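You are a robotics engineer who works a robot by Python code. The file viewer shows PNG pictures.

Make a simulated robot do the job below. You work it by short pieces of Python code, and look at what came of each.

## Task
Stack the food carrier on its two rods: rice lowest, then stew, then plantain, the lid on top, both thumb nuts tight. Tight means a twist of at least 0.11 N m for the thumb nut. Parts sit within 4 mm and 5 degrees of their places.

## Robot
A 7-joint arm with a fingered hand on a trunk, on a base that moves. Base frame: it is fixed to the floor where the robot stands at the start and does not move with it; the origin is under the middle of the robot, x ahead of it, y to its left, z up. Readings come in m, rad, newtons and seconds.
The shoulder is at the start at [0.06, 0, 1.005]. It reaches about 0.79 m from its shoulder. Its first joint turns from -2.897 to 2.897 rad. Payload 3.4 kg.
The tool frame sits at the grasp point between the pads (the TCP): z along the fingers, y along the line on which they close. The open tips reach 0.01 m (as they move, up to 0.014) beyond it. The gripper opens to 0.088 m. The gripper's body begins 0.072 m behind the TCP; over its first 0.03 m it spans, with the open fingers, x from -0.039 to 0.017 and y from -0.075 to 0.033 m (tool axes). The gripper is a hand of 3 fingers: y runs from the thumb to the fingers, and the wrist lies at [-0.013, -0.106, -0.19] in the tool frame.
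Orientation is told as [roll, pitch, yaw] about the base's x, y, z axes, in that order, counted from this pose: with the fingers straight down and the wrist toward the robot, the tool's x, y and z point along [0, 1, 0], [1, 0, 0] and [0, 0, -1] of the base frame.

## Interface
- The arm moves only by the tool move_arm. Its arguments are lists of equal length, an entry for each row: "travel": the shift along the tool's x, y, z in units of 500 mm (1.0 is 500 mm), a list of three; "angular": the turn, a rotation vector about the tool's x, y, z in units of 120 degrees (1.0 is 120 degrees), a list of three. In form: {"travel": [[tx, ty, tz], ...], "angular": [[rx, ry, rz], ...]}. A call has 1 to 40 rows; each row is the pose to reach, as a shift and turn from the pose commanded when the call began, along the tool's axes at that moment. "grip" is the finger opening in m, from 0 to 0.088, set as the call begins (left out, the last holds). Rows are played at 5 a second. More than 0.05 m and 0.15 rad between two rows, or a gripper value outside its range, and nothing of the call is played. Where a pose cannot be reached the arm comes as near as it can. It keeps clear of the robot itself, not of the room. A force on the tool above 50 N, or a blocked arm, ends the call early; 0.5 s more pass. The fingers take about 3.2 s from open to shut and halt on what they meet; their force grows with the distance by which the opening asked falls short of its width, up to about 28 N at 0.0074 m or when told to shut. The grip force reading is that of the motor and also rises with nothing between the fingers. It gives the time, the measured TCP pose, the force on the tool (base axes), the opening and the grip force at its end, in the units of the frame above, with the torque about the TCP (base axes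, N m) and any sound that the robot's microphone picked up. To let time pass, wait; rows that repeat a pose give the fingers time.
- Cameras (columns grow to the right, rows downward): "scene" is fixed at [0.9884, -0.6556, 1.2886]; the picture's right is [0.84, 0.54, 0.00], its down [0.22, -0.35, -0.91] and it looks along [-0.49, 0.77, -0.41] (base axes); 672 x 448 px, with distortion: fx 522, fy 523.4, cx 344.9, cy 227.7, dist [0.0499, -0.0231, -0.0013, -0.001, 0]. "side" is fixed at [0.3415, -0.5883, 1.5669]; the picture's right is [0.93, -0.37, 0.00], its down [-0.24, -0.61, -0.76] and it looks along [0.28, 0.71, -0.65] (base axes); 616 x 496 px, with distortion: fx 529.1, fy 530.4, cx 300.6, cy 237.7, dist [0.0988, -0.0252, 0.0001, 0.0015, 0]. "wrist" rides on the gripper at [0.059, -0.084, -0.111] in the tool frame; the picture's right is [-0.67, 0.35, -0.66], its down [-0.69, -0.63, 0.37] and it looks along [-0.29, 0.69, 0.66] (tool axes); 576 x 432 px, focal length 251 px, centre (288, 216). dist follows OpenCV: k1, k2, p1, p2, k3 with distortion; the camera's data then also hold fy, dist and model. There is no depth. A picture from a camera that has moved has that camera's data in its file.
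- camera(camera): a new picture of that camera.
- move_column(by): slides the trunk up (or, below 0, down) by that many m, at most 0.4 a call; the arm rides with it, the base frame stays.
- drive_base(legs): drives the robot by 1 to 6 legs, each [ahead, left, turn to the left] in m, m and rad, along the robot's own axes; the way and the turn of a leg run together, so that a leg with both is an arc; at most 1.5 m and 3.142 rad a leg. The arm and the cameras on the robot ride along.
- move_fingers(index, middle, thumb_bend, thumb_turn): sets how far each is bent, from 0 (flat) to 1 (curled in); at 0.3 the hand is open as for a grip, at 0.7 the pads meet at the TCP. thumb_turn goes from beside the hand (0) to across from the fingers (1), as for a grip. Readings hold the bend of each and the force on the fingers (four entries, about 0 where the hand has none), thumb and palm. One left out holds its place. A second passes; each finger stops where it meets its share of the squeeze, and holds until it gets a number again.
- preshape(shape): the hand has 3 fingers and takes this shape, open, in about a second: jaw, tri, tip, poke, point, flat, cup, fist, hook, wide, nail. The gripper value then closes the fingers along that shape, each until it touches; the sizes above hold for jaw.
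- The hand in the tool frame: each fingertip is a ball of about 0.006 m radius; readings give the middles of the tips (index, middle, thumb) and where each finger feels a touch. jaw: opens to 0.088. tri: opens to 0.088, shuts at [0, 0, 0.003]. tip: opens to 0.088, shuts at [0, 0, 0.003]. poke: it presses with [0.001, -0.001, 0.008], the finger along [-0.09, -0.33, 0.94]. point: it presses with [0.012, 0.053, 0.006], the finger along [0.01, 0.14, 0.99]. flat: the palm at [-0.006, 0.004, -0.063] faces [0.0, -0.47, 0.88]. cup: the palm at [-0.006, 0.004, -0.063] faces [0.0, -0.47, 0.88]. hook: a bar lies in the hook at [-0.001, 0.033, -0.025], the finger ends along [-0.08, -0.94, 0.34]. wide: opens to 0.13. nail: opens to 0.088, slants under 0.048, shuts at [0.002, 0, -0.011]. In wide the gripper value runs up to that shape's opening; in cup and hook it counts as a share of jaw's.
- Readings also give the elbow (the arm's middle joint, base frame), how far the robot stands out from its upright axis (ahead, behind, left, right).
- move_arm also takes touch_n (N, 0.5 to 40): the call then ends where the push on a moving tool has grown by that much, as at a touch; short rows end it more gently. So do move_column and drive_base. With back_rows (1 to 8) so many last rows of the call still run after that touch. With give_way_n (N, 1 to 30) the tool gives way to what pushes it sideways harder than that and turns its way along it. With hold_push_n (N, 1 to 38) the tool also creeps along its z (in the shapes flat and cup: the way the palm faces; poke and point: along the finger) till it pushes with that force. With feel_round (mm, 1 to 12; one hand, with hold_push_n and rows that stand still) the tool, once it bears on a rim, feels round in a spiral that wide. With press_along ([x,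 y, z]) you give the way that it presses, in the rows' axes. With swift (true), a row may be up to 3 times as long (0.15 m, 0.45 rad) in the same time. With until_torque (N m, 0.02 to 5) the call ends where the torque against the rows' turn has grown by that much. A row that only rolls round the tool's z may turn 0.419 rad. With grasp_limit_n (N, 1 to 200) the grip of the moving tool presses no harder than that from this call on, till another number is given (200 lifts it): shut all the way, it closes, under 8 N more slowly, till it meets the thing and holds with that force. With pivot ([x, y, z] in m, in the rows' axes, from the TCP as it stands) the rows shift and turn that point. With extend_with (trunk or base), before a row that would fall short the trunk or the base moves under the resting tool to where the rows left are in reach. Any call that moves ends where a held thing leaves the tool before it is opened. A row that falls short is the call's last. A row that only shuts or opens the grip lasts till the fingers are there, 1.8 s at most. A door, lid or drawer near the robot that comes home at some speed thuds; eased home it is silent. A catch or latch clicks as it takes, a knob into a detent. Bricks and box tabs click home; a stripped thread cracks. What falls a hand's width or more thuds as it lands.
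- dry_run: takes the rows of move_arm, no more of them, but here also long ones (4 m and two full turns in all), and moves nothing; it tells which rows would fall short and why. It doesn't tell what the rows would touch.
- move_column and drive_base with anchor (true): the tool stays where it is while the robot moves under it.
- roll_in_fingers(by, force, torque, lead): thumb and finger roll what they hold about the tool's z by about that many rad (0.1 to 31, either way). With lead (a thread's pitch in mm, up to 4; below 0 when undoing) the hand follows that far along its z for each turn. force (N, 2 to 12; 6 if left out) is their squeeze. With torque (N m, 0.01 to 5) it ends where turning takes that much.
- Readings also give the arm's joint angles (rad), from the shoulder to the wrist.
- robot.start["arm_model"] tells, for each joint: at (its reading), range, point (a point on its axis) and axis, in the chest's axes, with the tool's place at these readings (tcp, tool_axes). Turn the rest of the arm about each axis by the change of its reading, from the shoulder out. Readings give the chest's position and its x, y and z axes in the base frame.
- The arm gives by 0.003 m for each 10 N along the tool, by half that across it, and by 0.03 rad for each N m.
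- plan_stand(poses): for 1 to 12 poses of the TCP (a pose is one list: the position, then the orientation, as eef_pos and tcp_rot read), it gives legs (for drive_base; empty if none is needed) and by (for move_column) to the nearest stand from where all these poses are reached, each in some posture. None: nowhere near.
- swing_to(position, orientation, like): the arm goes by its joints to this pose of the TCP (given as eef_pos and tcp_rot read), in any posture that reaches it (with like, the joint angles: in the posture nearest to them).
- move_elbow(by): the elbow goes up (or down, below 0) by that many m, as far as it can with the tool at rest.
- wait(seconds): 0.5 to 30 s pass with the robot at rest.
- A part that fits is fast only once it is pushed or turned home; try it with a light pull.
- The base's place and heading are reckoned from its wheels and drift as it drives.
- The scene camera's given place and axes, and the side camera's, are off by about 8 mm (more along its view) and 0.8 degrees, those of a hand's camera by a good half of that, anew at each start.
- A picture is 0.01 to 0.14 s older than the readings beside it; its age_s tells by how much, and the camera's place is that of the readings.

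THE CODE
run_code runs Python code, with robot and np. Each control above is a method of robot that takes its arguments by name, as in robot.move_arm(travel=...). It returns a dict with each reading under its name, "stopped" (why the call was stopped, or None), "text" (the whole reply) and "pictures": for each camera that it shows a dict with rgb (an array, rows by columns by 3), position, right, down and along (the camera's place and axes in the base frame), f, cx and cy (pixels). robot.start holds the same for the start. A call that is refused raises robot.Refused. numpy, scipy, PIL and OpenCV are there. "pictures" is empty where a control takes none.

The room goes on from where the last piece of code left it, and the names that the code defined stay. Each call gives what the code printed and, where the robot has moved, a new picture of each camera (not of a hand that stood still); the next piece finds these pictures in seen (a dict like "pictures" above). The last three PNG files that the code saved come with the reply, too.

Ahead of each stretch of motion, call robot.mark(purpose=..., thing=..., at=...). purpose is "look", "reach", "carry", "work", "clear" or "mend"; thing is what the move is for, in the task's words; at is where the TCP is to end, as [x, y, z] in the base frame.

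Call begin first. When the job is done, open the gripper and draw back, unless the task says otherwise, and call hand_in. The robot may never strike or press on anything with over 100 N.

Request:
begin()

```text
The code runs in /workdir/runs/start0.
clock: 0.0
eef_pos: [0.4277, -0.2589, 1.1015]
tcp_rot: [0.0, 0.001, 0.001]
ft_force: [0.8, -0.9, -0.5]
wrist_torque: [-0.03, -0.01, 0.01]
gripper_width: 0.0871
gripper_force: 0.1
shape: jaw
bend: [0.3, 0.3, 0.3, 0.97]
finger forces: [0.0, 0.0, 0.0, 0.1, 0.0, 0.0]
fingertips: [[0.0053, 0.049, 0.0023], [-0.0093, 0.05, 0.0028], [-0.0003, -0.0503, 0.0013]]
joint angles: [0.635, 0.127, -0.187, 1.454, 0.529, 1.14, -0.935]
elbow: [0.1105, -0.0466, 1.2586]
trunk travel left (down, up): [-0.478, 0.112]
robot x, y, heading: [0.0018, -0.0031, 0.001]
stands out: [0.492, 0.245, 0.238, 0.321]
chest position: [-0.0001, -0.0001, 1.0047]
chest axes: [[1.0, 0.0, 0.0005], [0.0, 1.0, -0.0001], [-0.0005, 0.0001, 1.0]]
at 0 s; pictures: scene, wrist, side
```

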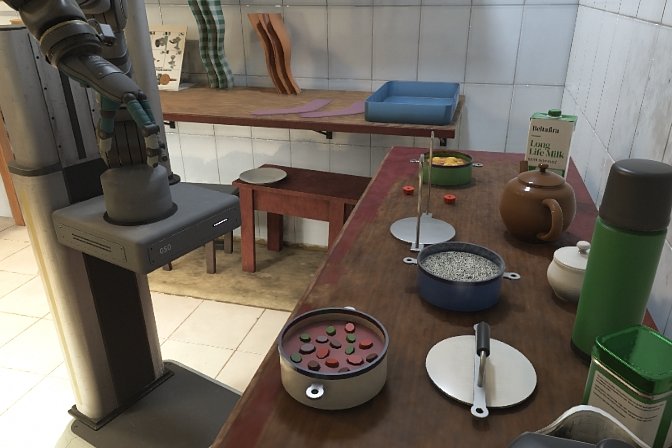

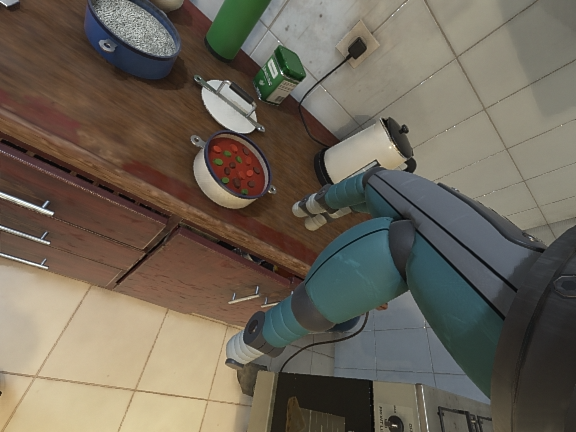

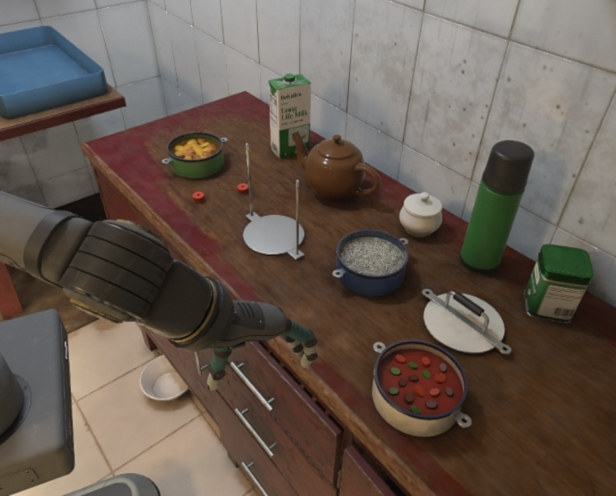

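```python
import cv2, os, pickle
from PIL import Image
print(robot.start.keys())
for k,v in robot.start.items():
    if k not in('pictures','text'): print(k,v)
for k,p in robot.start['pictures'].items():
    print(k,{a:(b if a!='rgb' else b.shape) for a,b in p.items()})
def crop(p,x0,y0,x1,y1,s,name):
    im=p['rgb'] if isinstance(p,dict) else p
    im=np.asarray(im,dtype=np.uint8)
    c=cv2.resize(im[y0:y1,x0:x1],None,fx=s,fy=s,interpolation=cv2.INTER_CUBIC)
    Image.fromarray(c).save(name)
P=robot.start['pictures']
crop(P['scene'],360,110,560,330,5,'a.png')
crop(P['side'],140,110,430,310,4,'b.png')
crop(P['side'],320,210,530,450,5,'c.png')
```

```text
dict_keys(['stopped', 'text', 'clock', 'eef_pos', 'tcp_rot', 'ft_force', 'wrist_torque', 'gripper_width', 'gripper_force', 'shape', 'bend', 'finger forces', 'fingertips', 'joint angles', 'elbow', 'trunk travel left (down, up)', 'robot x, y, heading', 'stands out', 'chest position', 'chest axes', 'pictures', 'arm_model'])
stopped None
clock 0.0
eef_pos [0.4277, -0.2589, 1.1015]
tcp_rot [0.0, 0.001, 0.001]
ft_force [0.8, -0.9, -0.5]
wrist_torque [-0.03, -0.01, 0.01]
gripper_width 0.0871
gripper_force 0.1
shape jaw
bend [0.3, 0.3, 0.3, 0.97]
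finger forces [0.0, 0.0, 0.0, 0.1, 0.0, 0.0]
fingertips [[0.0053, 0.049, 0.0023], [-0.0093, 0.05, 0.0028], [-0.0003, -0.0503, 0.0013]]
joint angles [0.635, 0.127, -0.187, 1.454, 0.529, 1.14, -0.935]
elbow [0.1105, -0.0466, 1.2586]
trunk travel left (down, up) [-0.478, 0.112]
robot x, y, heading [0.0018, -0.0031, 0.001]
stands out [0.492, 0.245, 0.238, 0.321]
chest position [-0.0001, -0.0001, 1.0047]
chest axes [[1.0, 0.0, 0.0005], [0.0, 1.0, -0.0001], [-0.0005, 0.0001, 1.0]]
arm_model {'at': [0.6346, 0.12758, -0.18745, 1.45456, 0.52953, 1.14022, -0.93585], 'range': [[-2.86234, 2.86234], [-1.46608, 2.05949], [-2.56563, 2.56563], [0.03491, 2.56563], [-2.86234, 2.86234], [-2.00713, 2.00713], [-3.00197, 3.00197]], 'point': [[0.0604, -0.0001, -0.1532], [0.0605, -0.0001, 0.0003], [0.0685, -0.006, 0.0778], [0.1104, -0.0447, 0.2543], [0.1789, -0.1172, 0.2876], [0.3229, -0.2717, 0.2856], [0.365, -0.2717, 0.2297]], 'axis': [[-0.0005, 0.0001, -1.0], [0.5929, 0.8053, -0.0002], [0.1029, -0.0756, 0.9918], [0.7314, 0.6816, -0.024], [0.6816, -0.7317, -0.0094], [0.6433, 0.593, 0.4842], [0.6013, 0.0001, -0.799]], 'slides': [False, False, False, False, False, False, False], 'tcp': [0.4287, -0.259, 0.0957], 'tool_axes': [[0.0, 1.0, 0.0001], [1.0, 0.0, -0.0006], [-0.0006, 0.0001, -1.0]]}
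scene {'position': array([ 0.9884, -0.6556,  1.2886]), 'right': array([0.843, 0.538, 0.   ]), 'down': array([ 0.2226, -0.3487, -0.9104]), 'along': array([-0.4898,  0.7674, -0.4137]), 'f': 522.0, 'cx': 344.9, 'cy': 227.7, 'fy': 523.4, 'dist': array([ 0.0499, -0.0231, -0.0013, -0.001 ,  0.    ]), 'model': 'radial', 'age_s': 0.108, 'rgb': (448, 672, 3)}
wrist {'position': array([ 0.3422, -0.201 ,  1.2129]), 'right': array([ 0.3484, -0.6692,  0.6564]), 'down': array([-0.6293, -0.686 , -0.3653]), 'along': array([ 0.6948, -0.2858, -0.6601]), 'f': 250.9, 'cx': 288.0, 'cy': 216.0, 'age_s': 0.051, 'rgb': (432, 576, 3)}
side {'position': array([ 0.3415, -0.5883,  1.5669]), 'right': array([ 0.93  , -0.3675,  0.    ]), 'down': array([-0.2395, -0.6061, -0.7585]), 'along': array([ 0.2788,  0.7054, -0.6517]), 'f': 529.1, 'cx': 300.6, 'cy': 237.7, 'fy': 530.4, 'dist': array([ 0.0988, -0.0252,  0.0001,  0.0015,  0.    ]), 'model': 'radial', 'age_s': 0.046, 'rgb': (496, 616, 3)}
at 0 s; pictures: a.png, b.png, c.png
```

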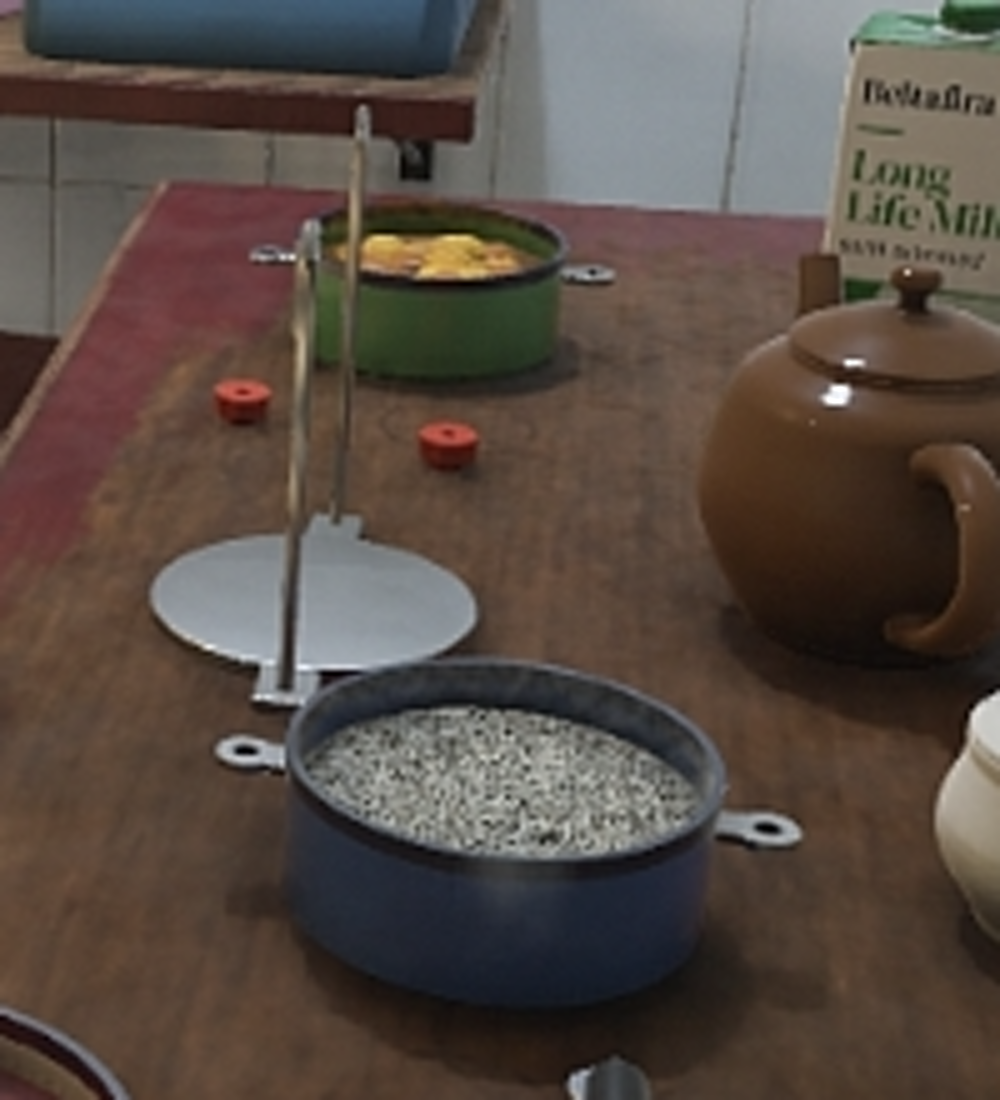

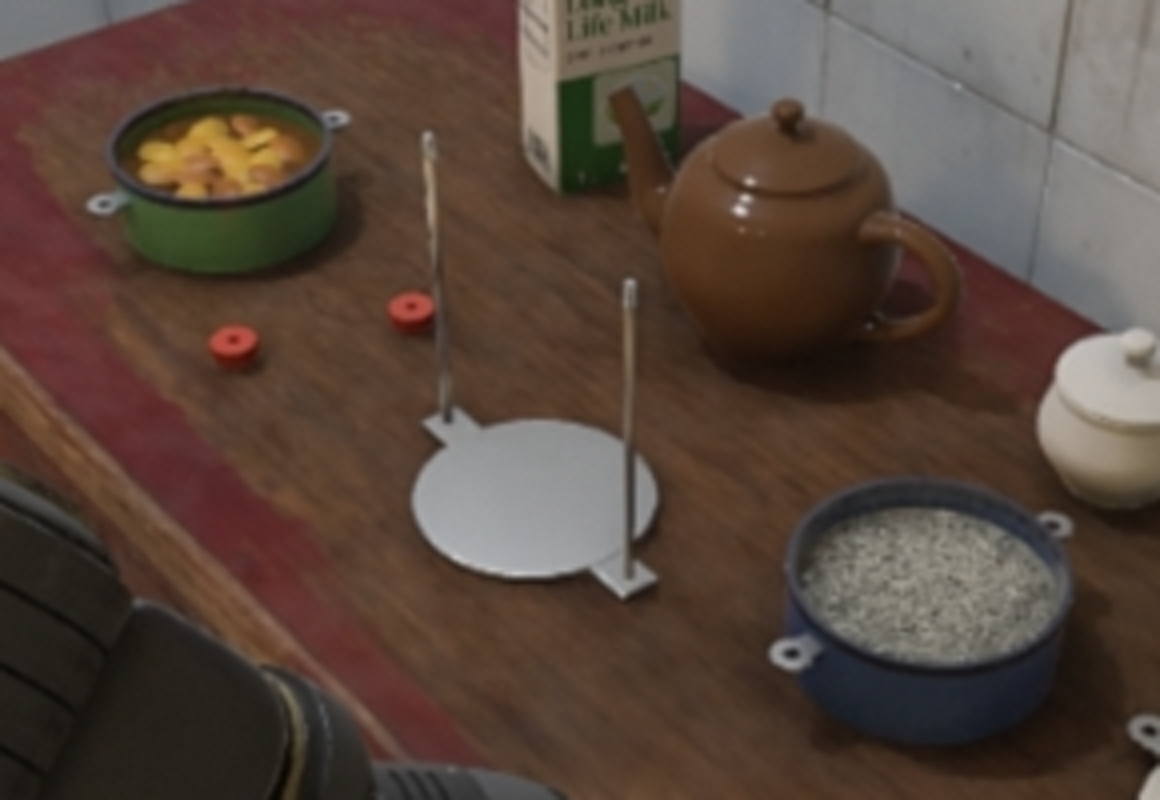

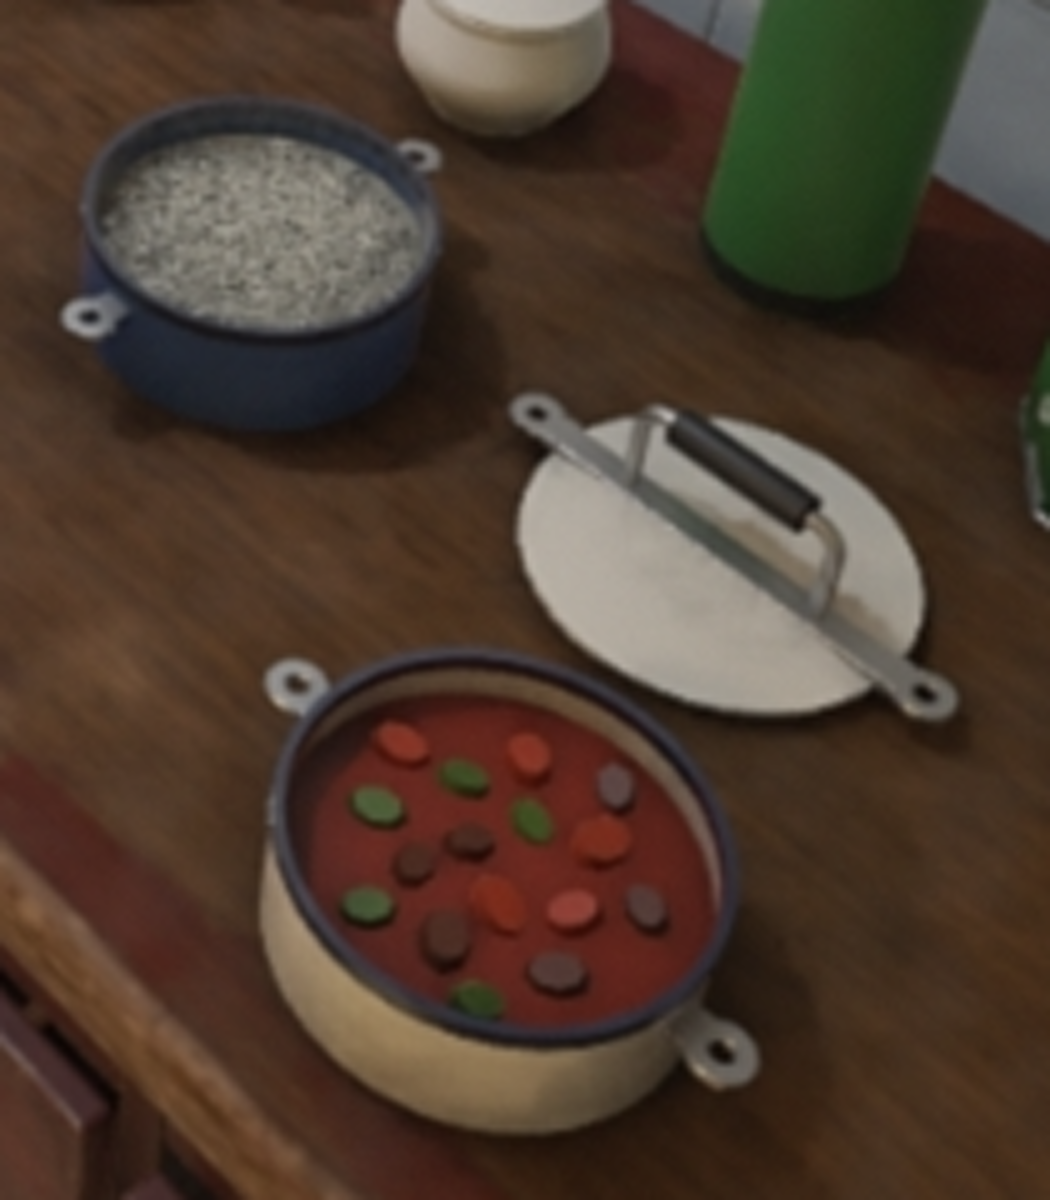

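```python
def avg(cam,n=6):
    ims=[];p=None
    for i in range(n):
        r=robot.camera(camera=cam); p=r['pictures'][cam]; ims.append(p['rgb'].astype(np.float32))
    q=dict(p); q['rgb']=np.clip(np.mean(ims,0)+0.5,0,255).astype(np.uint8); q['f32']=np.mean(ims,0)
    q['read']={k:v for k,v in r.items() if k not in('pictures',)}
    return q
S0={c:avg(c) for c in('scene','side','wrist')}
print(S0['wrist']['read'])
def gcrop(p,x0,y0,x1,y1,s,name=None,pts=None,step=10,gain=1.0):
    im=p['rgb'] if isinstance(p,dict) else p
    H,W=im.shape[:2]
    M=np.array([[s,0,-(x0-0.5)*s-0.5+0],[0,s,-(y0-0.5)*s-0.5]],float)
    c=cv2.warpAffine(im,M,(int((x1-x0)*s),int((y1-y0)*s)),flags=cv2.INTER_CUBIC)
    if gain!=1: c=np.clip(c.astype(float)*gain,0,255).astype(np.uint8)
    c=np.ascontiguousarray(c)
    f=lambda u,v:(M[0,0]*u+M[0,2],M[1,1]*v+M[1,2])
    for x in range(int(np.ceil(x0/step))*step,x1,step):
        X=int(round(f(x,0)[0])); cv2.line(c,(X,0),(X,8),(255,255,0),1); cv2.putText(c,str(x),(X-12,20),0,0.38,(255,255,0),1)
    for y in range(int(np.ceil(y0/step))*step,y1,step):
        Y=int(round(f(0,y)[1])); cv2.line(c,(0,Y),(8,Y),(255,255,0),1); cv2.putText(c,str(y),(10,Y+4),0,0.38,(255,255,0),1)
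    if pts is not None:
        for q in pts:
            X,Y=f(q[0],q[1]); 
            if abs(X)<1e4 and abs(Y)<1e4: cv2.circle(c,(int(X*16),int(Y*16)),24,(0,255,255),-1,cv2.LINE_AA,4)
    if name: Image.fromarray(c).save(name)
    return c
def tiles(items,name,cols=4,h=10,s=14):
    ts=[]
    for it in items:
        p,u,v=it[:3]
        x0=int(round(u))-h;y0=int(round(v))-h
        t=gcrop(p,x0,y0,x0+2*h,y0+2*h,s,pts=[(u,v)] if len(it)<4 else it[3],step=5)
        ts.append(t)
    while len(ts)%cols: ts.append(np.zeros_like(ts[0]))
    im=np.vstack([np.hstack(ts[i:i+cols]) for i in range(0,len(ts),cols)])
    Image.fromarray(im).save(name)
gcrop(S0['scene'],265,230,555,430,4,'a.png')
gcrop(S0['wrist'],0,0,300,230,4,'b.png')
gcrop(S0['scene'],40,0,220,200,5,'c.png')
```

```text
{'stopped': None, 'text': 'taken', 'taken': ''}
at 0 s; pictures: a.png, b.png, c.png
```

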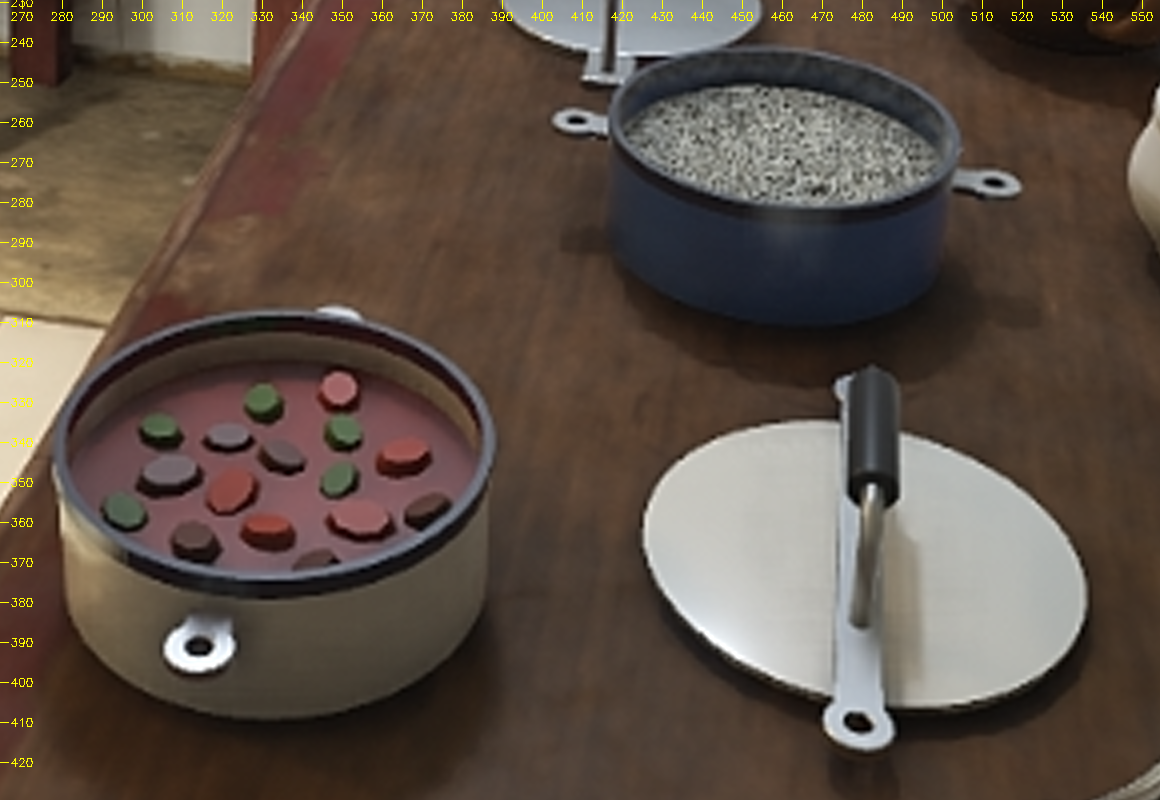

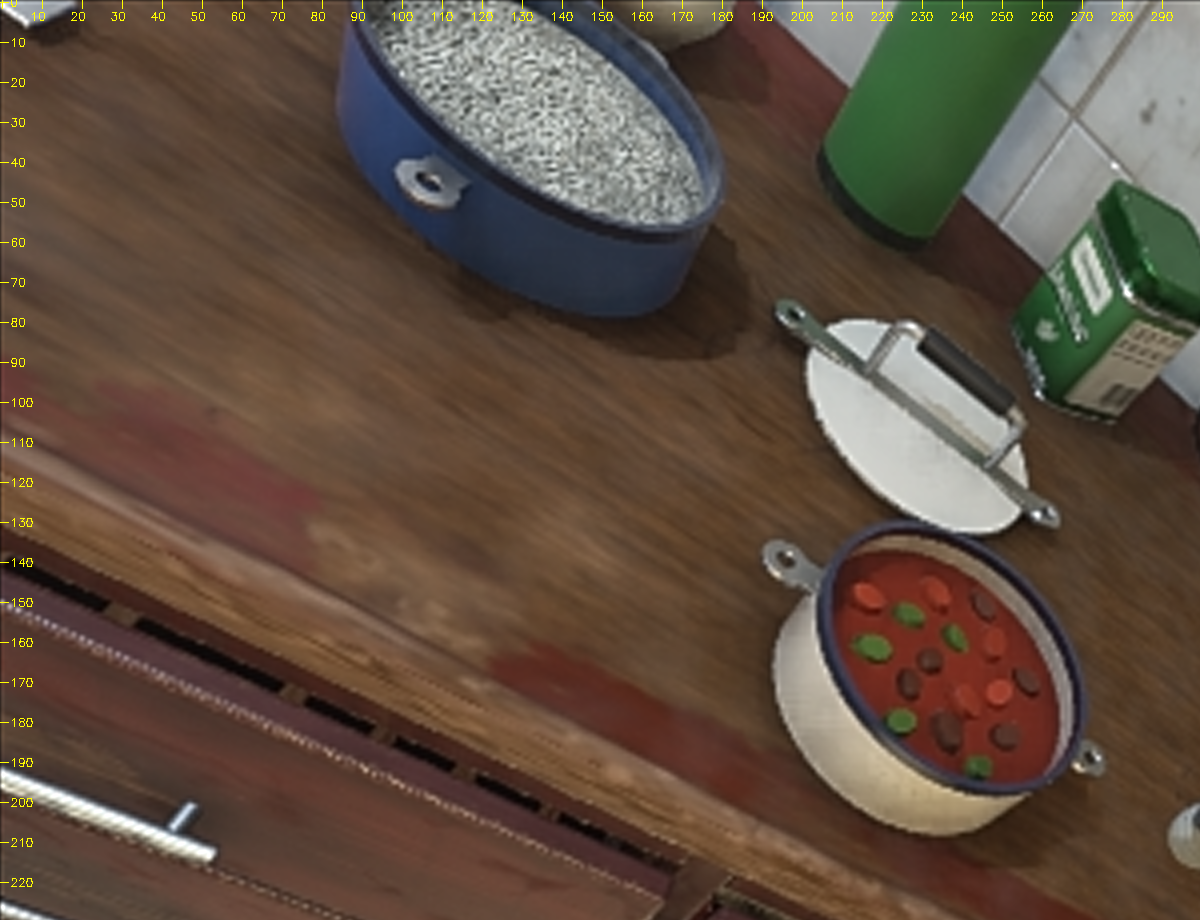

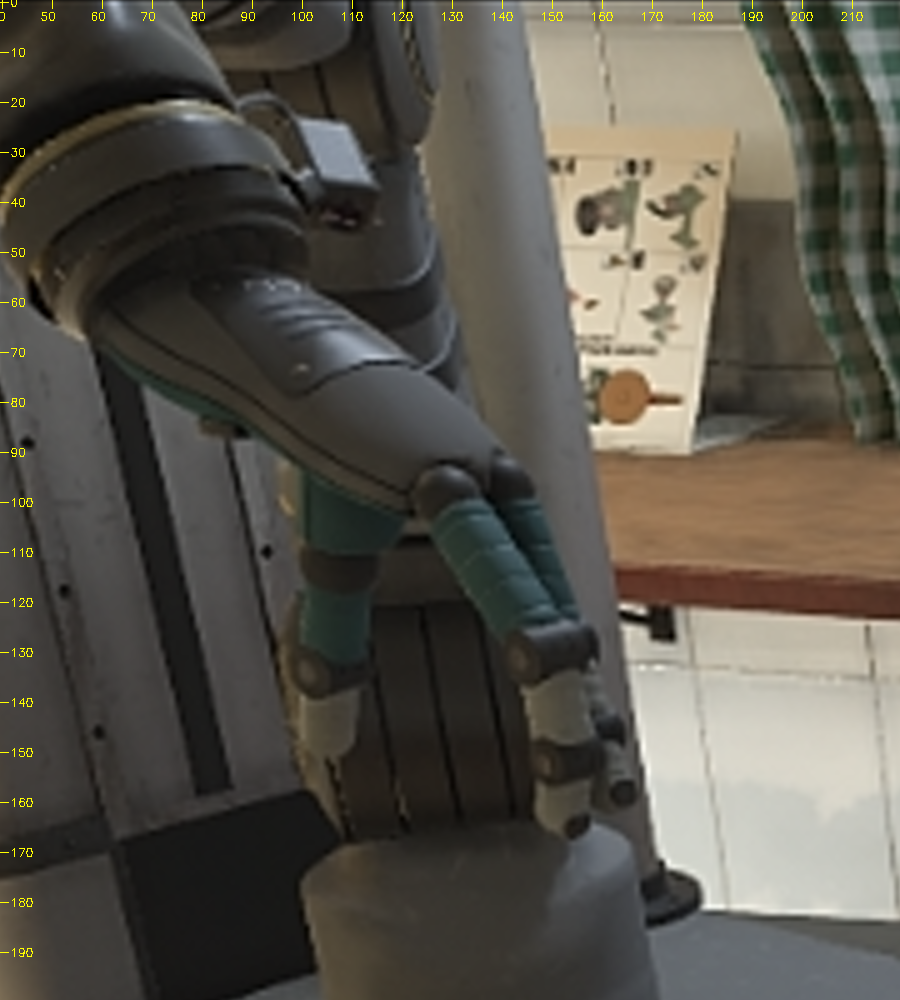

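```python
from scipy.spatial.transform import Rotation as Rot
from scipy.optimize import least_squares
np.set_printoptions(precision=4,suppress=True,linewidth=160)
def camR(p):
    R=np.array([p['right'],p['down'],p['along']],float).T
    U,_,Vt=np.linalg.svd(R); return U@Vt
def proj(p,X,R=None,t=None):
    R=camR(p) if R is None else R; t=p['position'] if t is None else t
    Xc=(np.atleast_2d(X)-t)@R
    x=Xc[:,0]/Xc[:,2];y=Xc[:,1]/Xc[:,2]
    if 'dist' in p:
        k1,k2,p1,p2,k3=p['dist'];r2=x*x+y*y;g=1+k1*r2+k2*r2**2+k3*r2**3
        x,y=x*g+2*p1*x*y+p2*(r2+2*x*x),y*g+p1*(r2+2*y*y)+2*p2*x*y
    o=np.stack([p['f']*x+p['cx'],p.get('fy',p['f'])*y+p['cy']],1)
    return o if np.ndim(X)>1 else o[0]
def ray(p,uv):
    K=np.array([[p['f'],0,p['cx']],[0,p.get('fy',p['f']),p['cy']],[0,0,1]])
    n=cv2.undistortPoints(np.array([[uv]],float),K,np.array(p.get('dist',np.zeros(5)),float))[0,0]
    d=camR(p)@np.array([n[0],n[1],1]); return np.array(p['position']),d/np.linalg.norm(d)
def tri(obs):
    A=np.zeros((3,3));b=np.zeros(3)
    for p,uv in obs:
        o,d=ray(p,uv);M=np.eye(3)-np.outer(d,d);A+=M;b+=M@o
    X=np.linalg.solve(A,b)
    return X,[np.round(proj(p,X)-uv,1) for p,uv in obs]
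def onz(p,uv,z):
    o,d=ray(p,uv);return o+d*(z-o[2])/d[2]
sc=lambda X,Y:(360+(X+.5)/5-.5,110+(Y+.5)/5-.5)
sb=lambda X,Y:(140+(X+.5)/4-.5,110+(Y+.5)/4-.5)
s2=lambda X,Y:(320+(X+.5)/5-.5,210+(Y+.5)/5-.5)
sa=lambda X,Y:(265+(X+.5)/4-.5,230+(Y+.5)/4-.5)
sw=lambda X,Y:((X+.5)/4-.5,(Y+.5)/4-.5)
F={
'rodN_top':dict(scene=sc(311,224),side=sb(630,282)),
'rodF_top':dict(scene=sc(363,107),side=sb(428,134)),
'rodN_bot':dict(scene=sc(286,688),side=sb(628,576)),
'rodF_bot':dict(scene=sc(337,522),side=sb(447,420)),
'nutA':dict(scene=sc(243,390),side=sb(234,340)),
'nutB':dict(scene=sc(449,434),side=sb(411,306)),
'pl1':dict(scene=sc(272,255),side=sb(105,204)),
'pl2':dict(scene=sc(591,273),side=sb(335,119)),
'ri1':dict(scene=sa(577,120),side=s2(90,316),wrist=sw(428,182)),
'ri2':dict(scene=sa(995,182),side=s2(418,156)),
'st1':dict(scene=sa(199,646),side=s2(722,1054),wrist=sw(1088,758)),
'st2':dict(side=s2(294,684),wrist=sw(784,559)),
'li1':dict(scene=sa(858,721),side=s2(926,693),wrist=sw(1045,514)),
'li2':dict(side=s2(536,412),wrist=sw(790,314)),
}
its=[(S0[c],*uv) for k,v in F.items() for c,uv in v.items()]
tiles(its[:16],'a.png');tiles(its[16:],'b.png')
for k,v in F.items(): print(k,*tri([(S0[c],uv) for c,uv in v.items()]))
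R0=np.array([[0,1,0],[1,0,0],[0,0,-1.]]).T
def rpy2R(r): return Rot.from_euler('xyz',r).as_matrix()@R0
def R2rpy(R): return Rot.from_matrix(R@R0.T).as_euler('xyz')
st=robot.start
tips=np.array(st['eef_pos'])+np.array(st['fingertips'])@rpy2R(st['tcp_rot']).T
a=gcrop(S0['side'],190,300,330,400,6,pts=proj(S0['side'],tips));b=gcrop(S0['scene'],60,100,200,200,6,pts=proj(S0['scene'],tips))
Image.fromarray(np.vstack([a,b])).save('c.png')
```

```text
rodN_top [0.6281 0.1517 1.0265] [array([-1.4,  1.9]), array([ 0.5, -2.1])]
rodF_top [0.5803 0.303  1.0291] [array([-1.1,  1.6]), array([ 0.4, -1.9])]
rodN_bot [0.6276 0.1557 0.8455] [array([-1.6,  1.9]), array([ 0.3, -2.2])]
rodF_bot [0.5797 0.3075 0.8483] [array([-1.2,  1.6]), array([ 0.3, -1.9])]
nutA [0.4857 0.4066 0.8596] [array([-1. ,  1.3]), array([ 0.3, -1.7])]
nutB [0.5895 0.405  0.8585] [array([-1.3,  1.7]), array([ 0.4, -2. ])]
pl1 [0.4412 0.5279 0.8871] [array([-0.8,  1.1]), array([ 0.3, -1.4])]
pl2 [0.5932 0.5714 0.8902] [array([-1.2,  1.6]), array([ 0.4, -1.9])]
ri1 [0.6654 0.044  0.8815] [array([-1. ,  1.3]), array([ 0.1, -3.2]), array([0.6, 2.6])]
ri2 [0.8247 0.0786 0.8815] [array([-2.6,  3.1]), array([ 0.6, -3.1])]
st1 [ 0.7108 -0.2874  0.8771] [array([-1.5,  1.2]), array([ 1.1, -4.2]), array([-0.7,  1.9])]
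st2 [ 0.6575 -0.1326  0.879 ] [array([ 0.7, -3. ]), array([-0.3,  2.9])]
li1 [ 0.8677 -0.1866  0.8478] [array([-2.7,  2.6]), array([ 0.8, -4.7]), array([-0.5,  1.5])]
li2 [ 0.8139 -0.0322  0.848 ] [array([-0. , -3.1]), array([0.1, 3.2])]
at 0 s; pictures: a.png, b.png, c.png
```

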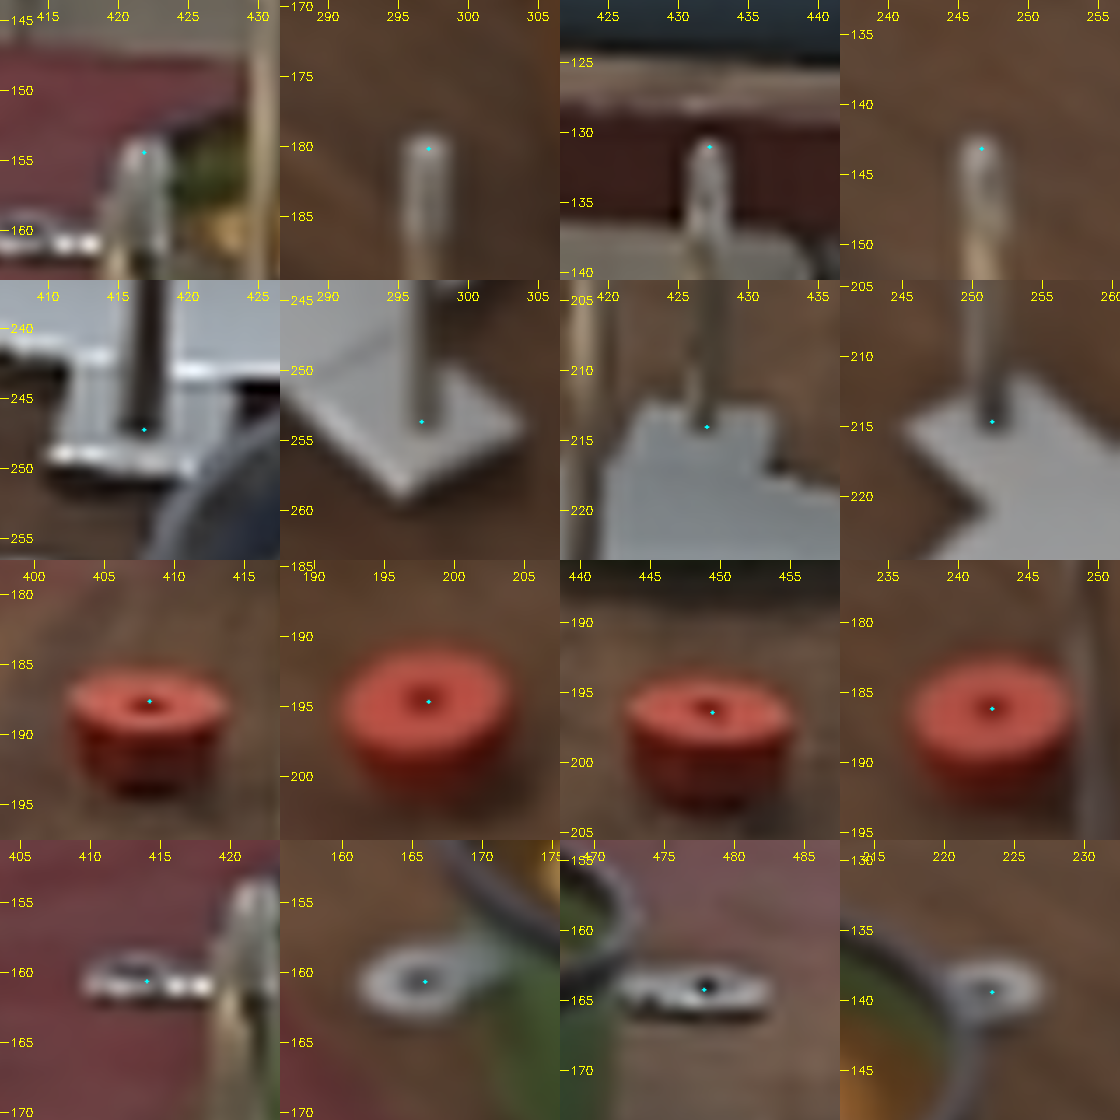

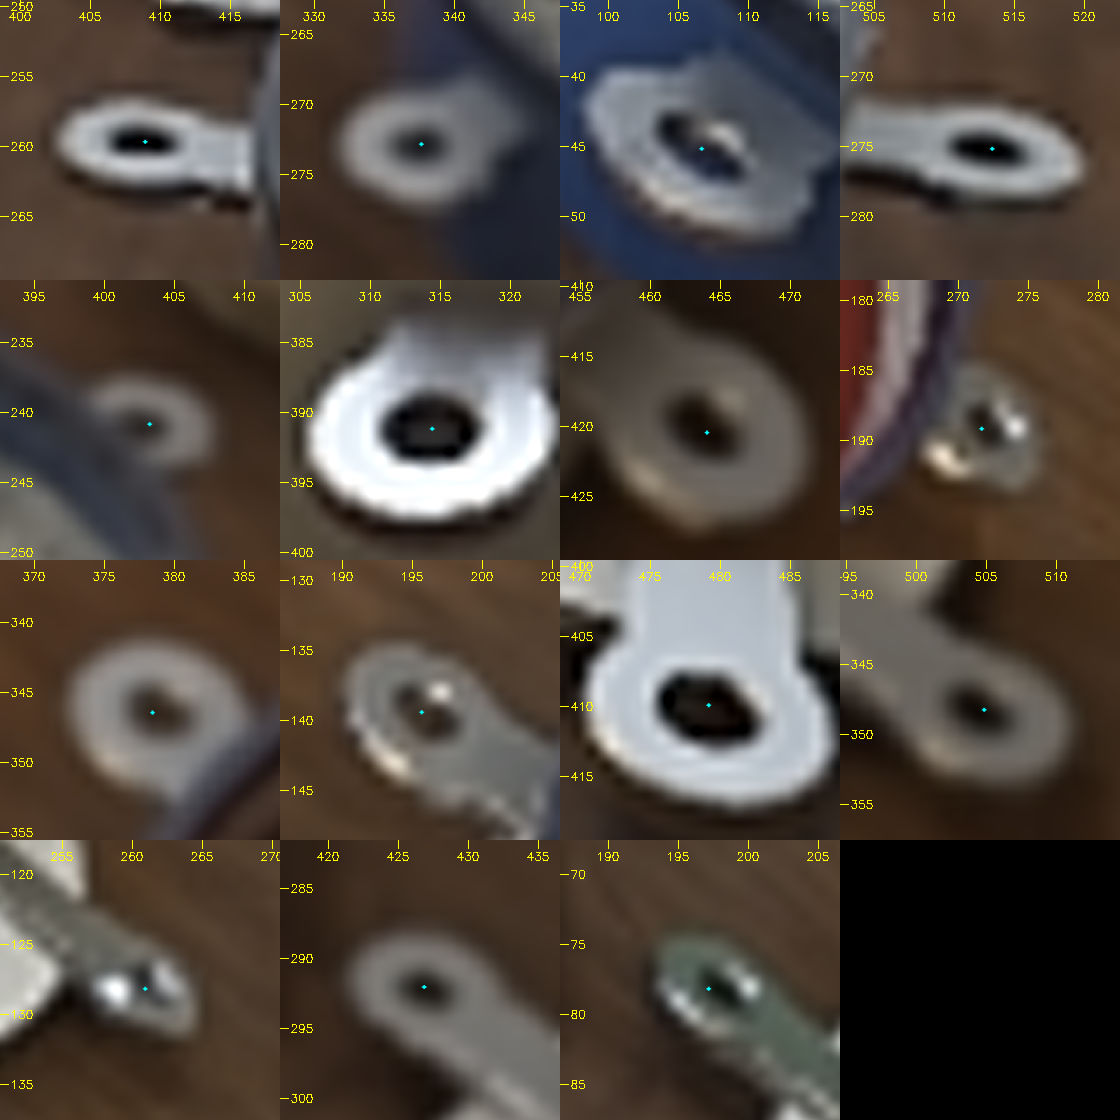

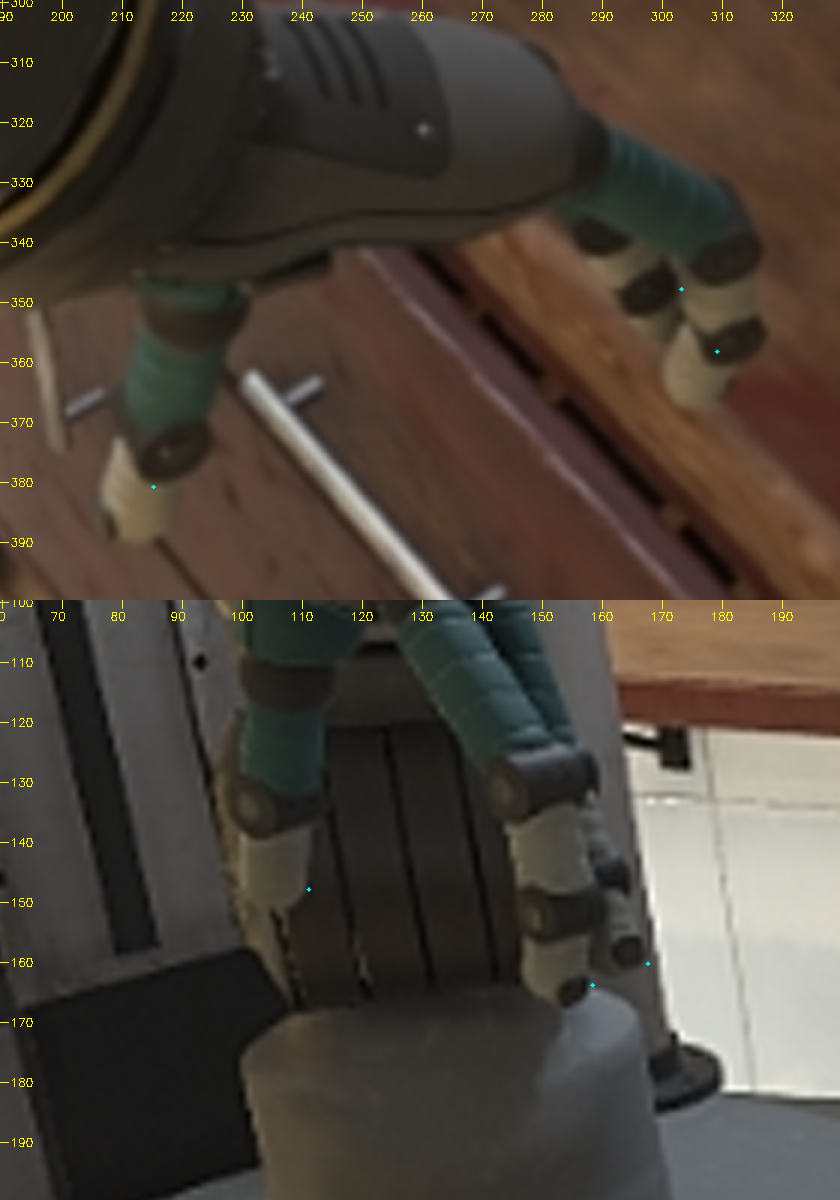

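```python
print(proj(S0['wrist'],tips))
a=gcrop(S0['wrist'],280,160,380,240,8,pts=proj(S0['wrist'],tips));b=gcrop(S0['wrist'],210,295,310,375,8,pts=proj(S0['wrist'],tips))
Image.fromarray(np.vstack([a,b])).save('a.png')
tiles([(S0['side'],305.5,362.5),(S0['side'],212.3,384.8),(S0['scene'],152.3,162.0),(S0['scene'],105,146.5),(S0['side'],299.5,352),(S0['scene'],161.7,158)],'b.png',cols=2,h=16,s=14)
Rt=rpy2R(st['tcp_rot']);p=S0['wrist']
print(Rt.T@(p['position']-np.array(st['eef_pos'])), Rt.T@camR(p))
p=st['pictures']['wrist']
print(Rt.T@(p['position']-np.array(st['eef_pos'])), Rt.T@camR(p))
```

```text
[[298.0559 206.3905]
 [310.7972 219.3632]
 [238.6677 344.129 ]]
[ 0.058  -0.0856 -0.1113] [[-0.6695 -0.6853 -0.2865]
 [ 0.3471 -0.6296  0.6951]
 [-0.6567  0.3659  0.6594]]
[ 0.058  -0.0856 -0.1113] [[-0.6695 -0.6853 -0.2865]
 [ 0.3471 -0.6296  0.6951]
 [-0.6567  0.3659  0.6594]]
at 0 s; pictures: a.png, b.png
```

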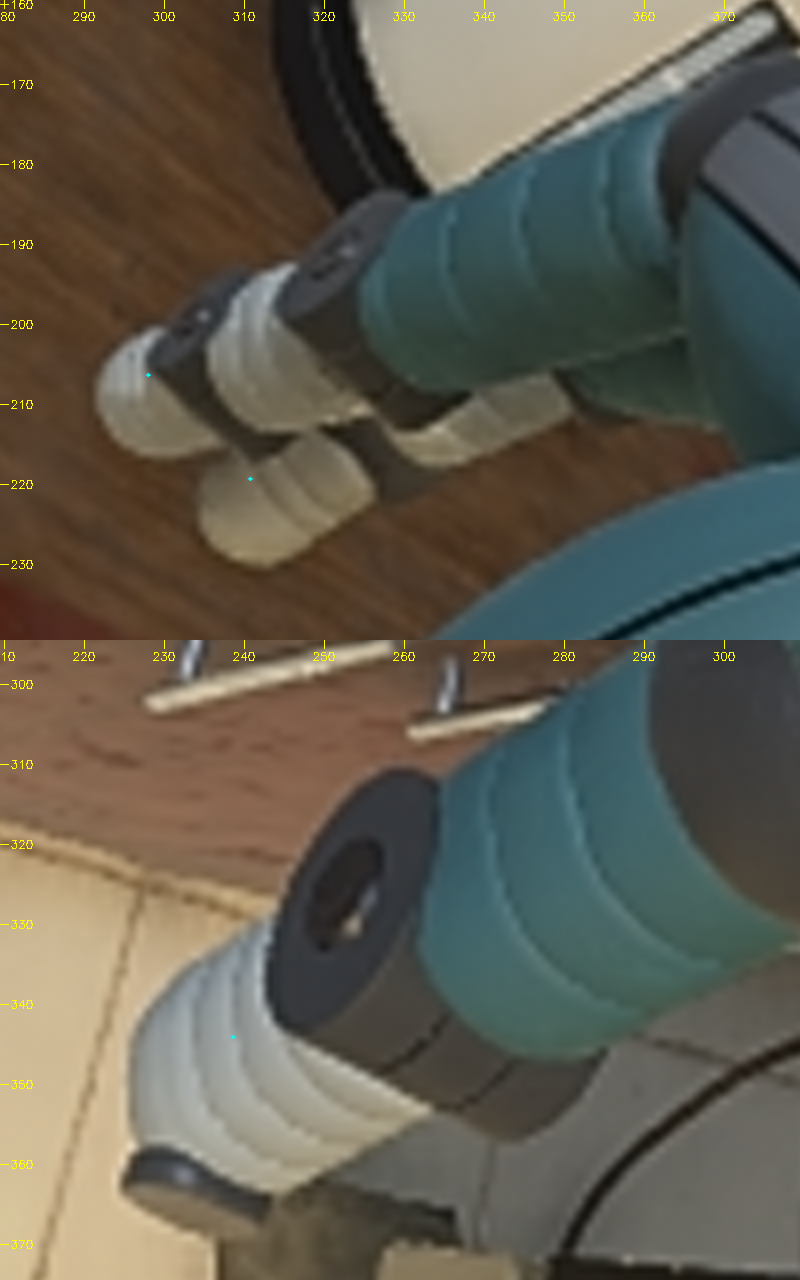

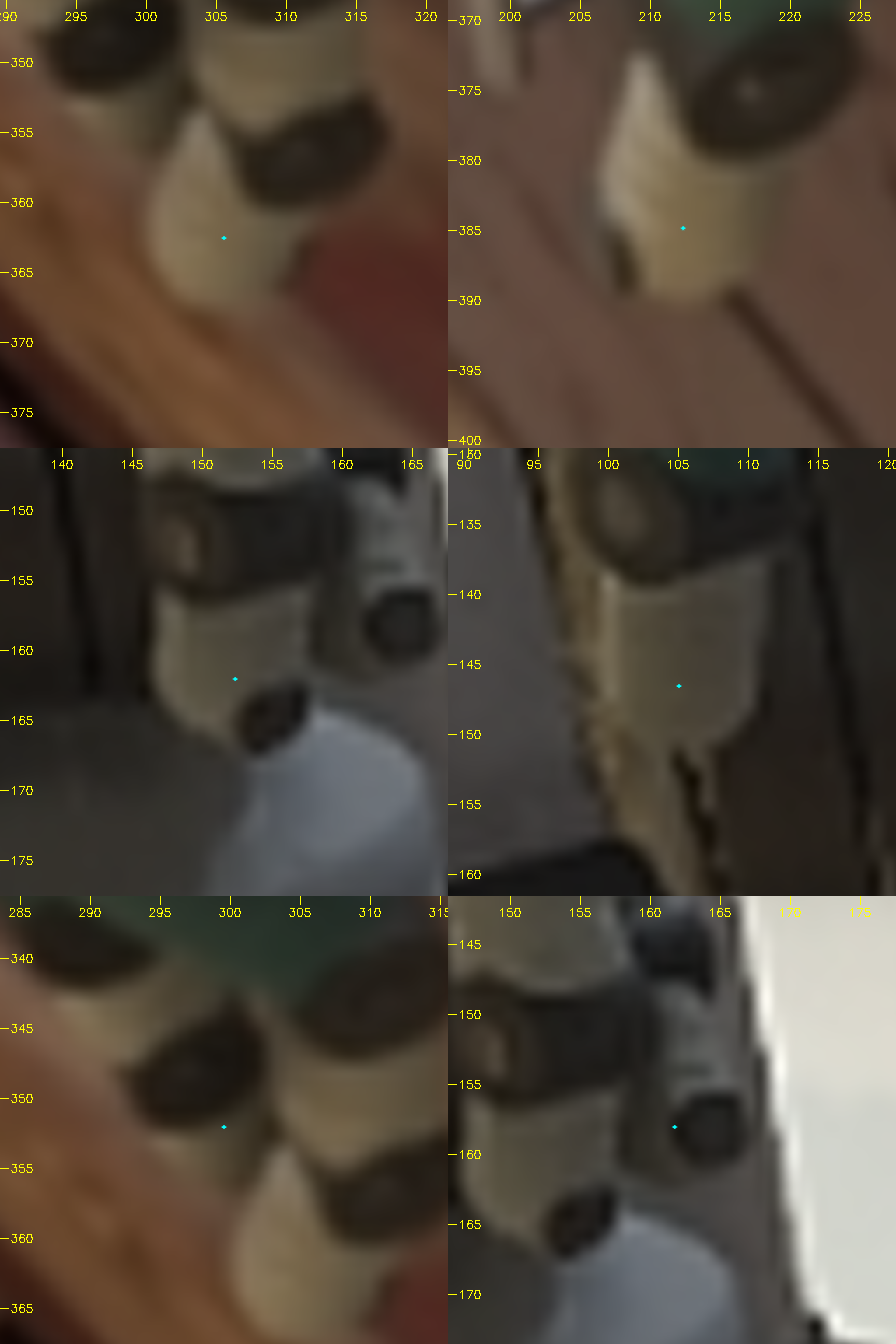

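```python
F['rodN_top']=dict(scene=(421.8,154.4),side=(297.1,180.3))
F['rodN_bot']=dict(scene=(416.8,247.0),side=(297.0,253.3))
F['rodF_bot']=dict(scene=(426.9,213.9),side=(251.4,214.4))
F['nutA']=dict(scene=(408.1,187.8),side=(197.9,194.7))
F['nutB']=dict(scene=(449.2,196.3),side=(242.3,186.2))
F['pl1']=dict(scene=(413.4,160.4),side=(165.7,160.6))
F['pl2']=dict(scene=(478.0,164.1),side=(223.2,139.2))
F['ri1']=dict(scene=(408.7,259.6),side=(337.6,272.9),wrist=(106.7,44.9))
F['ri2']=dict(scene=(513.2,275.1),side=(403.0,240.8))
F['st1']=dict(scene=(314.3,391.0),side=(464.1,420.1),wrist=(272.2,188.9))
F['st2']=dict(side=(378.7,346.4),wrist=(196.0,139.3))
F['li1']=dict(scene=(479.3,410.0),side=(504.8,348.3),wrist=(261.0,128.1))
F['li2']=dict(side=(426.8,292.0),wrist=(197.7,78.0))
tipobs=[('side',1,(305.4,362.5)),('side',2,(212.4,384.6)),('scene',1,(151.5,162.0)),('scene',2,(105.3,146.8)),('wrist',0,(299.2,209.2)),('wrist',1,(311.8,222.6)),('wrist',2,(238.0,350.5))]
def corr(p,d):
    q=dict(p);R=camR(p);R2=R@Rot.from_rotvec(d[3:6]).as_matrix()
    q['position']=np.array(p['position'])+R@d[:3];q['right'],q['down'],q['along']=R2.T
    return q
def pts_from(x):
    o={}
    L,ze,zl,zb,zt,zn=x[:6]
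    def pair(a,b,c,z):
        u=np.array([np.cos(c[2]),np.sin(c[2]),0]);m=np.array([c[0],c[1],z]);o[a]=m-u*L/2;o[b]=m+u*L/2
    pair('rodN_top','rodF_top',x[6:9],zt);pair('rodN_bot','rodF_bot',x[6:9],zb)
    pair('ri1','ri2',x[9:12],ze);pair('st1','st2',x[12:15],ze);pair('pl1','pl2',x[15:18],ze);pair('li1','li2',x[18:21],zl)
    o['nutA']=np.array([x[21],x[22],zn]);o['nutB']=np.array([x[23],x[24],zn])
    return o
x0=np.array([.16,.88,.848,.846,1.027, .6,.23,1.88, .745,.06,.21, .68,-.21,1.9, .517,.55,.28, .84,-.11,1.9, .485,.406,.59,.405]+[0]*18)
cams=['scene','side','wrist']
def res(x):
    o=pts_from(x);r=[]
    C={c:corr(S0[c],x[25+6*i:31+6*i]) for i,c in enumerate(cams)}
    for k,v in F.items():
        for c,uv in v.items(): r+=list((proj(C[c],o[k])-uv)/.25)
    for c,i,uv in tipobs: r+=list((proj(C[c],tips[i])-uv)/(1.0 if c!='wrist' else 2))
    for i,c in enumerate(cams):
        s=1 if c!='wrist' else .6
        r+=list(x[25+6*i:28+6*i]/np.array([.005,.005,.008])/s)+list(x[28+6*i:31+6*i]/.009/s)
    return np.array(r)
sol=least_squares(res,x0);x=sol.x;sd=np.sqrt(np.diag(np.linalg.inv(sol.jac.T@sol.jac)))
print(2*sol.cost,len(sol.fun));print(x[:6]);print(x[6:21].reshape(-1,3));print(x[21:25]);print(x[25:].reshape(3,6));print(sd)
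print(sol.fun.round(1))
D={c:x[25+6*i:31+6*i].copy() for i,c in enumerate(cams)}
C0={c:corr(S0[c],D[c]) for c in cams};O=pts_from(x);X0=x.copy()
```

```text
Traceback (most recent call last):
  File "code5", line 41, in <module>
    sol=least_squares(res,x0);x=sol.x;sd=np.sqrt(np.diag(np.linalg.inv(sol.jac.T@sol.jac)))
  File "code5", line 33, in res
    C={c:corr(S0[c],x[25+6*i:31+6*i]) for i,c in enumerate(cams)}
         ~~~~^^^^^^^^^^^^^^^^^^^^^^^^
  File "code5", line 17, in corr
    q=dict(p);R=camR(p);R2=R@Rot.from_rotvec(d[3:6]).as_matrix()
                             ~~~~~~~~~~~~~~~^^^^^^^^
ValueError: Expected `rot_vec` to have shape (3,) or (N, 3), got (2,)
at 0 s; pictures: none, as the robot has not moved
```

```python
x0=np.array([.16,.88,.848,.846,1.027,.859, .6,.23,1.88, .745,.06,.21, .68,-.21,1.9, .517,.55,.28, .84,-.11,1.9, .485,.406,.59,.405]+[0]*18)
sol=least_squares(res,x0);x=sol.x;sd=np.sqrt(np.diag(np.linalg.inv(sol.jac.T@sol.jac)))
print(2*sol.cost,len(sol.fun));print(x[:6]);print(x[6:21].reshape(-1,3));print(x[21:25]);print(x[25:].reshape(3,6));print(sd)
print(sol.fun.round(1))
D={c:x[25+6*i:31+6*i].copy() for i,c in enumerate(cams)}
C0={c:corr(S0[c],D[c]) for c in cams};O=pts_from(x);X0=x.copy()
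def circ(c,r,z,n=60):
    a=np.linspace(0,2*np.pi,n,endpoint=False);return np.stack([c[0]+r*np.cos(a),c[1]+r*np.sin(a),np.full(n,z)],1)
ze=x[1]
pp=np.vstack([circ(x[12:14],.0635,ze+.012),circ(x[12:14],.061,x[3]-.004),circ(x[9:11],.0635,ze+.012),circ(x[9:11],.061,x[3]-.004),circ(x[18:20],.065,x[2]-.002)])
gcrop(S0['scene'],265,230,555,430,4,'a.png',pts=proj(C0['scene'],pp))
gcrop(S0['side'],320,210,530,450,5,'b.png',pts=proj(C0['side'],pp))
```

```text
22.725678212253655 94
[0.1655 0.877  0.8457 0.8407 1.0216 0.8488]
[[ 0.6098  0.2449  1.8713]
 [ 0.7523  0.0691  0.2336]
 [ 0.6904 -0.2076  1.8933]
 [ 0.5206  0.5792  0.3255]
 [ 0.8485 -0.1055  1.8893]]
[0.489  0.4288 0.5948 0.426 ]
[[ 0.0027  0.0019  0.0004 -0.0025  0.0053  0.0107]
 [ 0.0025 -0.0018 -0.0037  0.0065 -0.0001 -0.0096]
 [-0.0004 -0.0019  0.0023 -0.0029 -0.0016 -0.0026]]
[0.0011 0.0019 0.0023 0.0021 0.0012 0.0021 0.0024 0.0036 0.0042 0.0027 0.0026 0.0053 0.0019 0.0012 0.0046 0.0032 0.0061 0.0084 0.0031 0.0019 0.0054 0.0027
 0.0051 0.003  0.0051 0.0027 0.0013 0.0046 0.0012 0.0034 0.0021 0.0017 0.0017 0.0036 0.0019 0.003  0.0026 0.0008 0.001  0.0014 0.003  0.0029 0.0028]
[ 0.4 -0.4  0.4 -0.8  0.3  0.6 -0.3  0.7 -0.6  0.2 -0.3  0.5  0.2 -0.8  0.1  0.1 -0.3  0.3  0.1 -0.4 -0.2  0.3  0.1 -0.3 -1.4 -0.5 -0.5  0.5  1.6  0.3  0.3
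 -0.6  0.1  0.2 -0.1  0.5 -0.1 -0.2 -0.  -0.1  0.1 -0.   0.2 -0.3  0.  -0.1 -0.1  0.5  0.6 -0.  -0.4  0.5 -0.2  0.1 -0.7 -0.3  0.1 -1.   0.4  0.3  0.4  0.5
  0.1  0.2 -0.7 -0.3  0.4  0.6 -0.9  0.3 -0.  -0.5  0.1 -0.7  0.3 -0.3  0.5  0.4  0.1 -0.3  0.6  1.2  0.5 -0.4 -0.5  0.7 -0.  -1.1 -0.1 -0.6  0.5 -0.5 -0.3
 -0.5]
at 0 s; pictures: a.png, b.png
```

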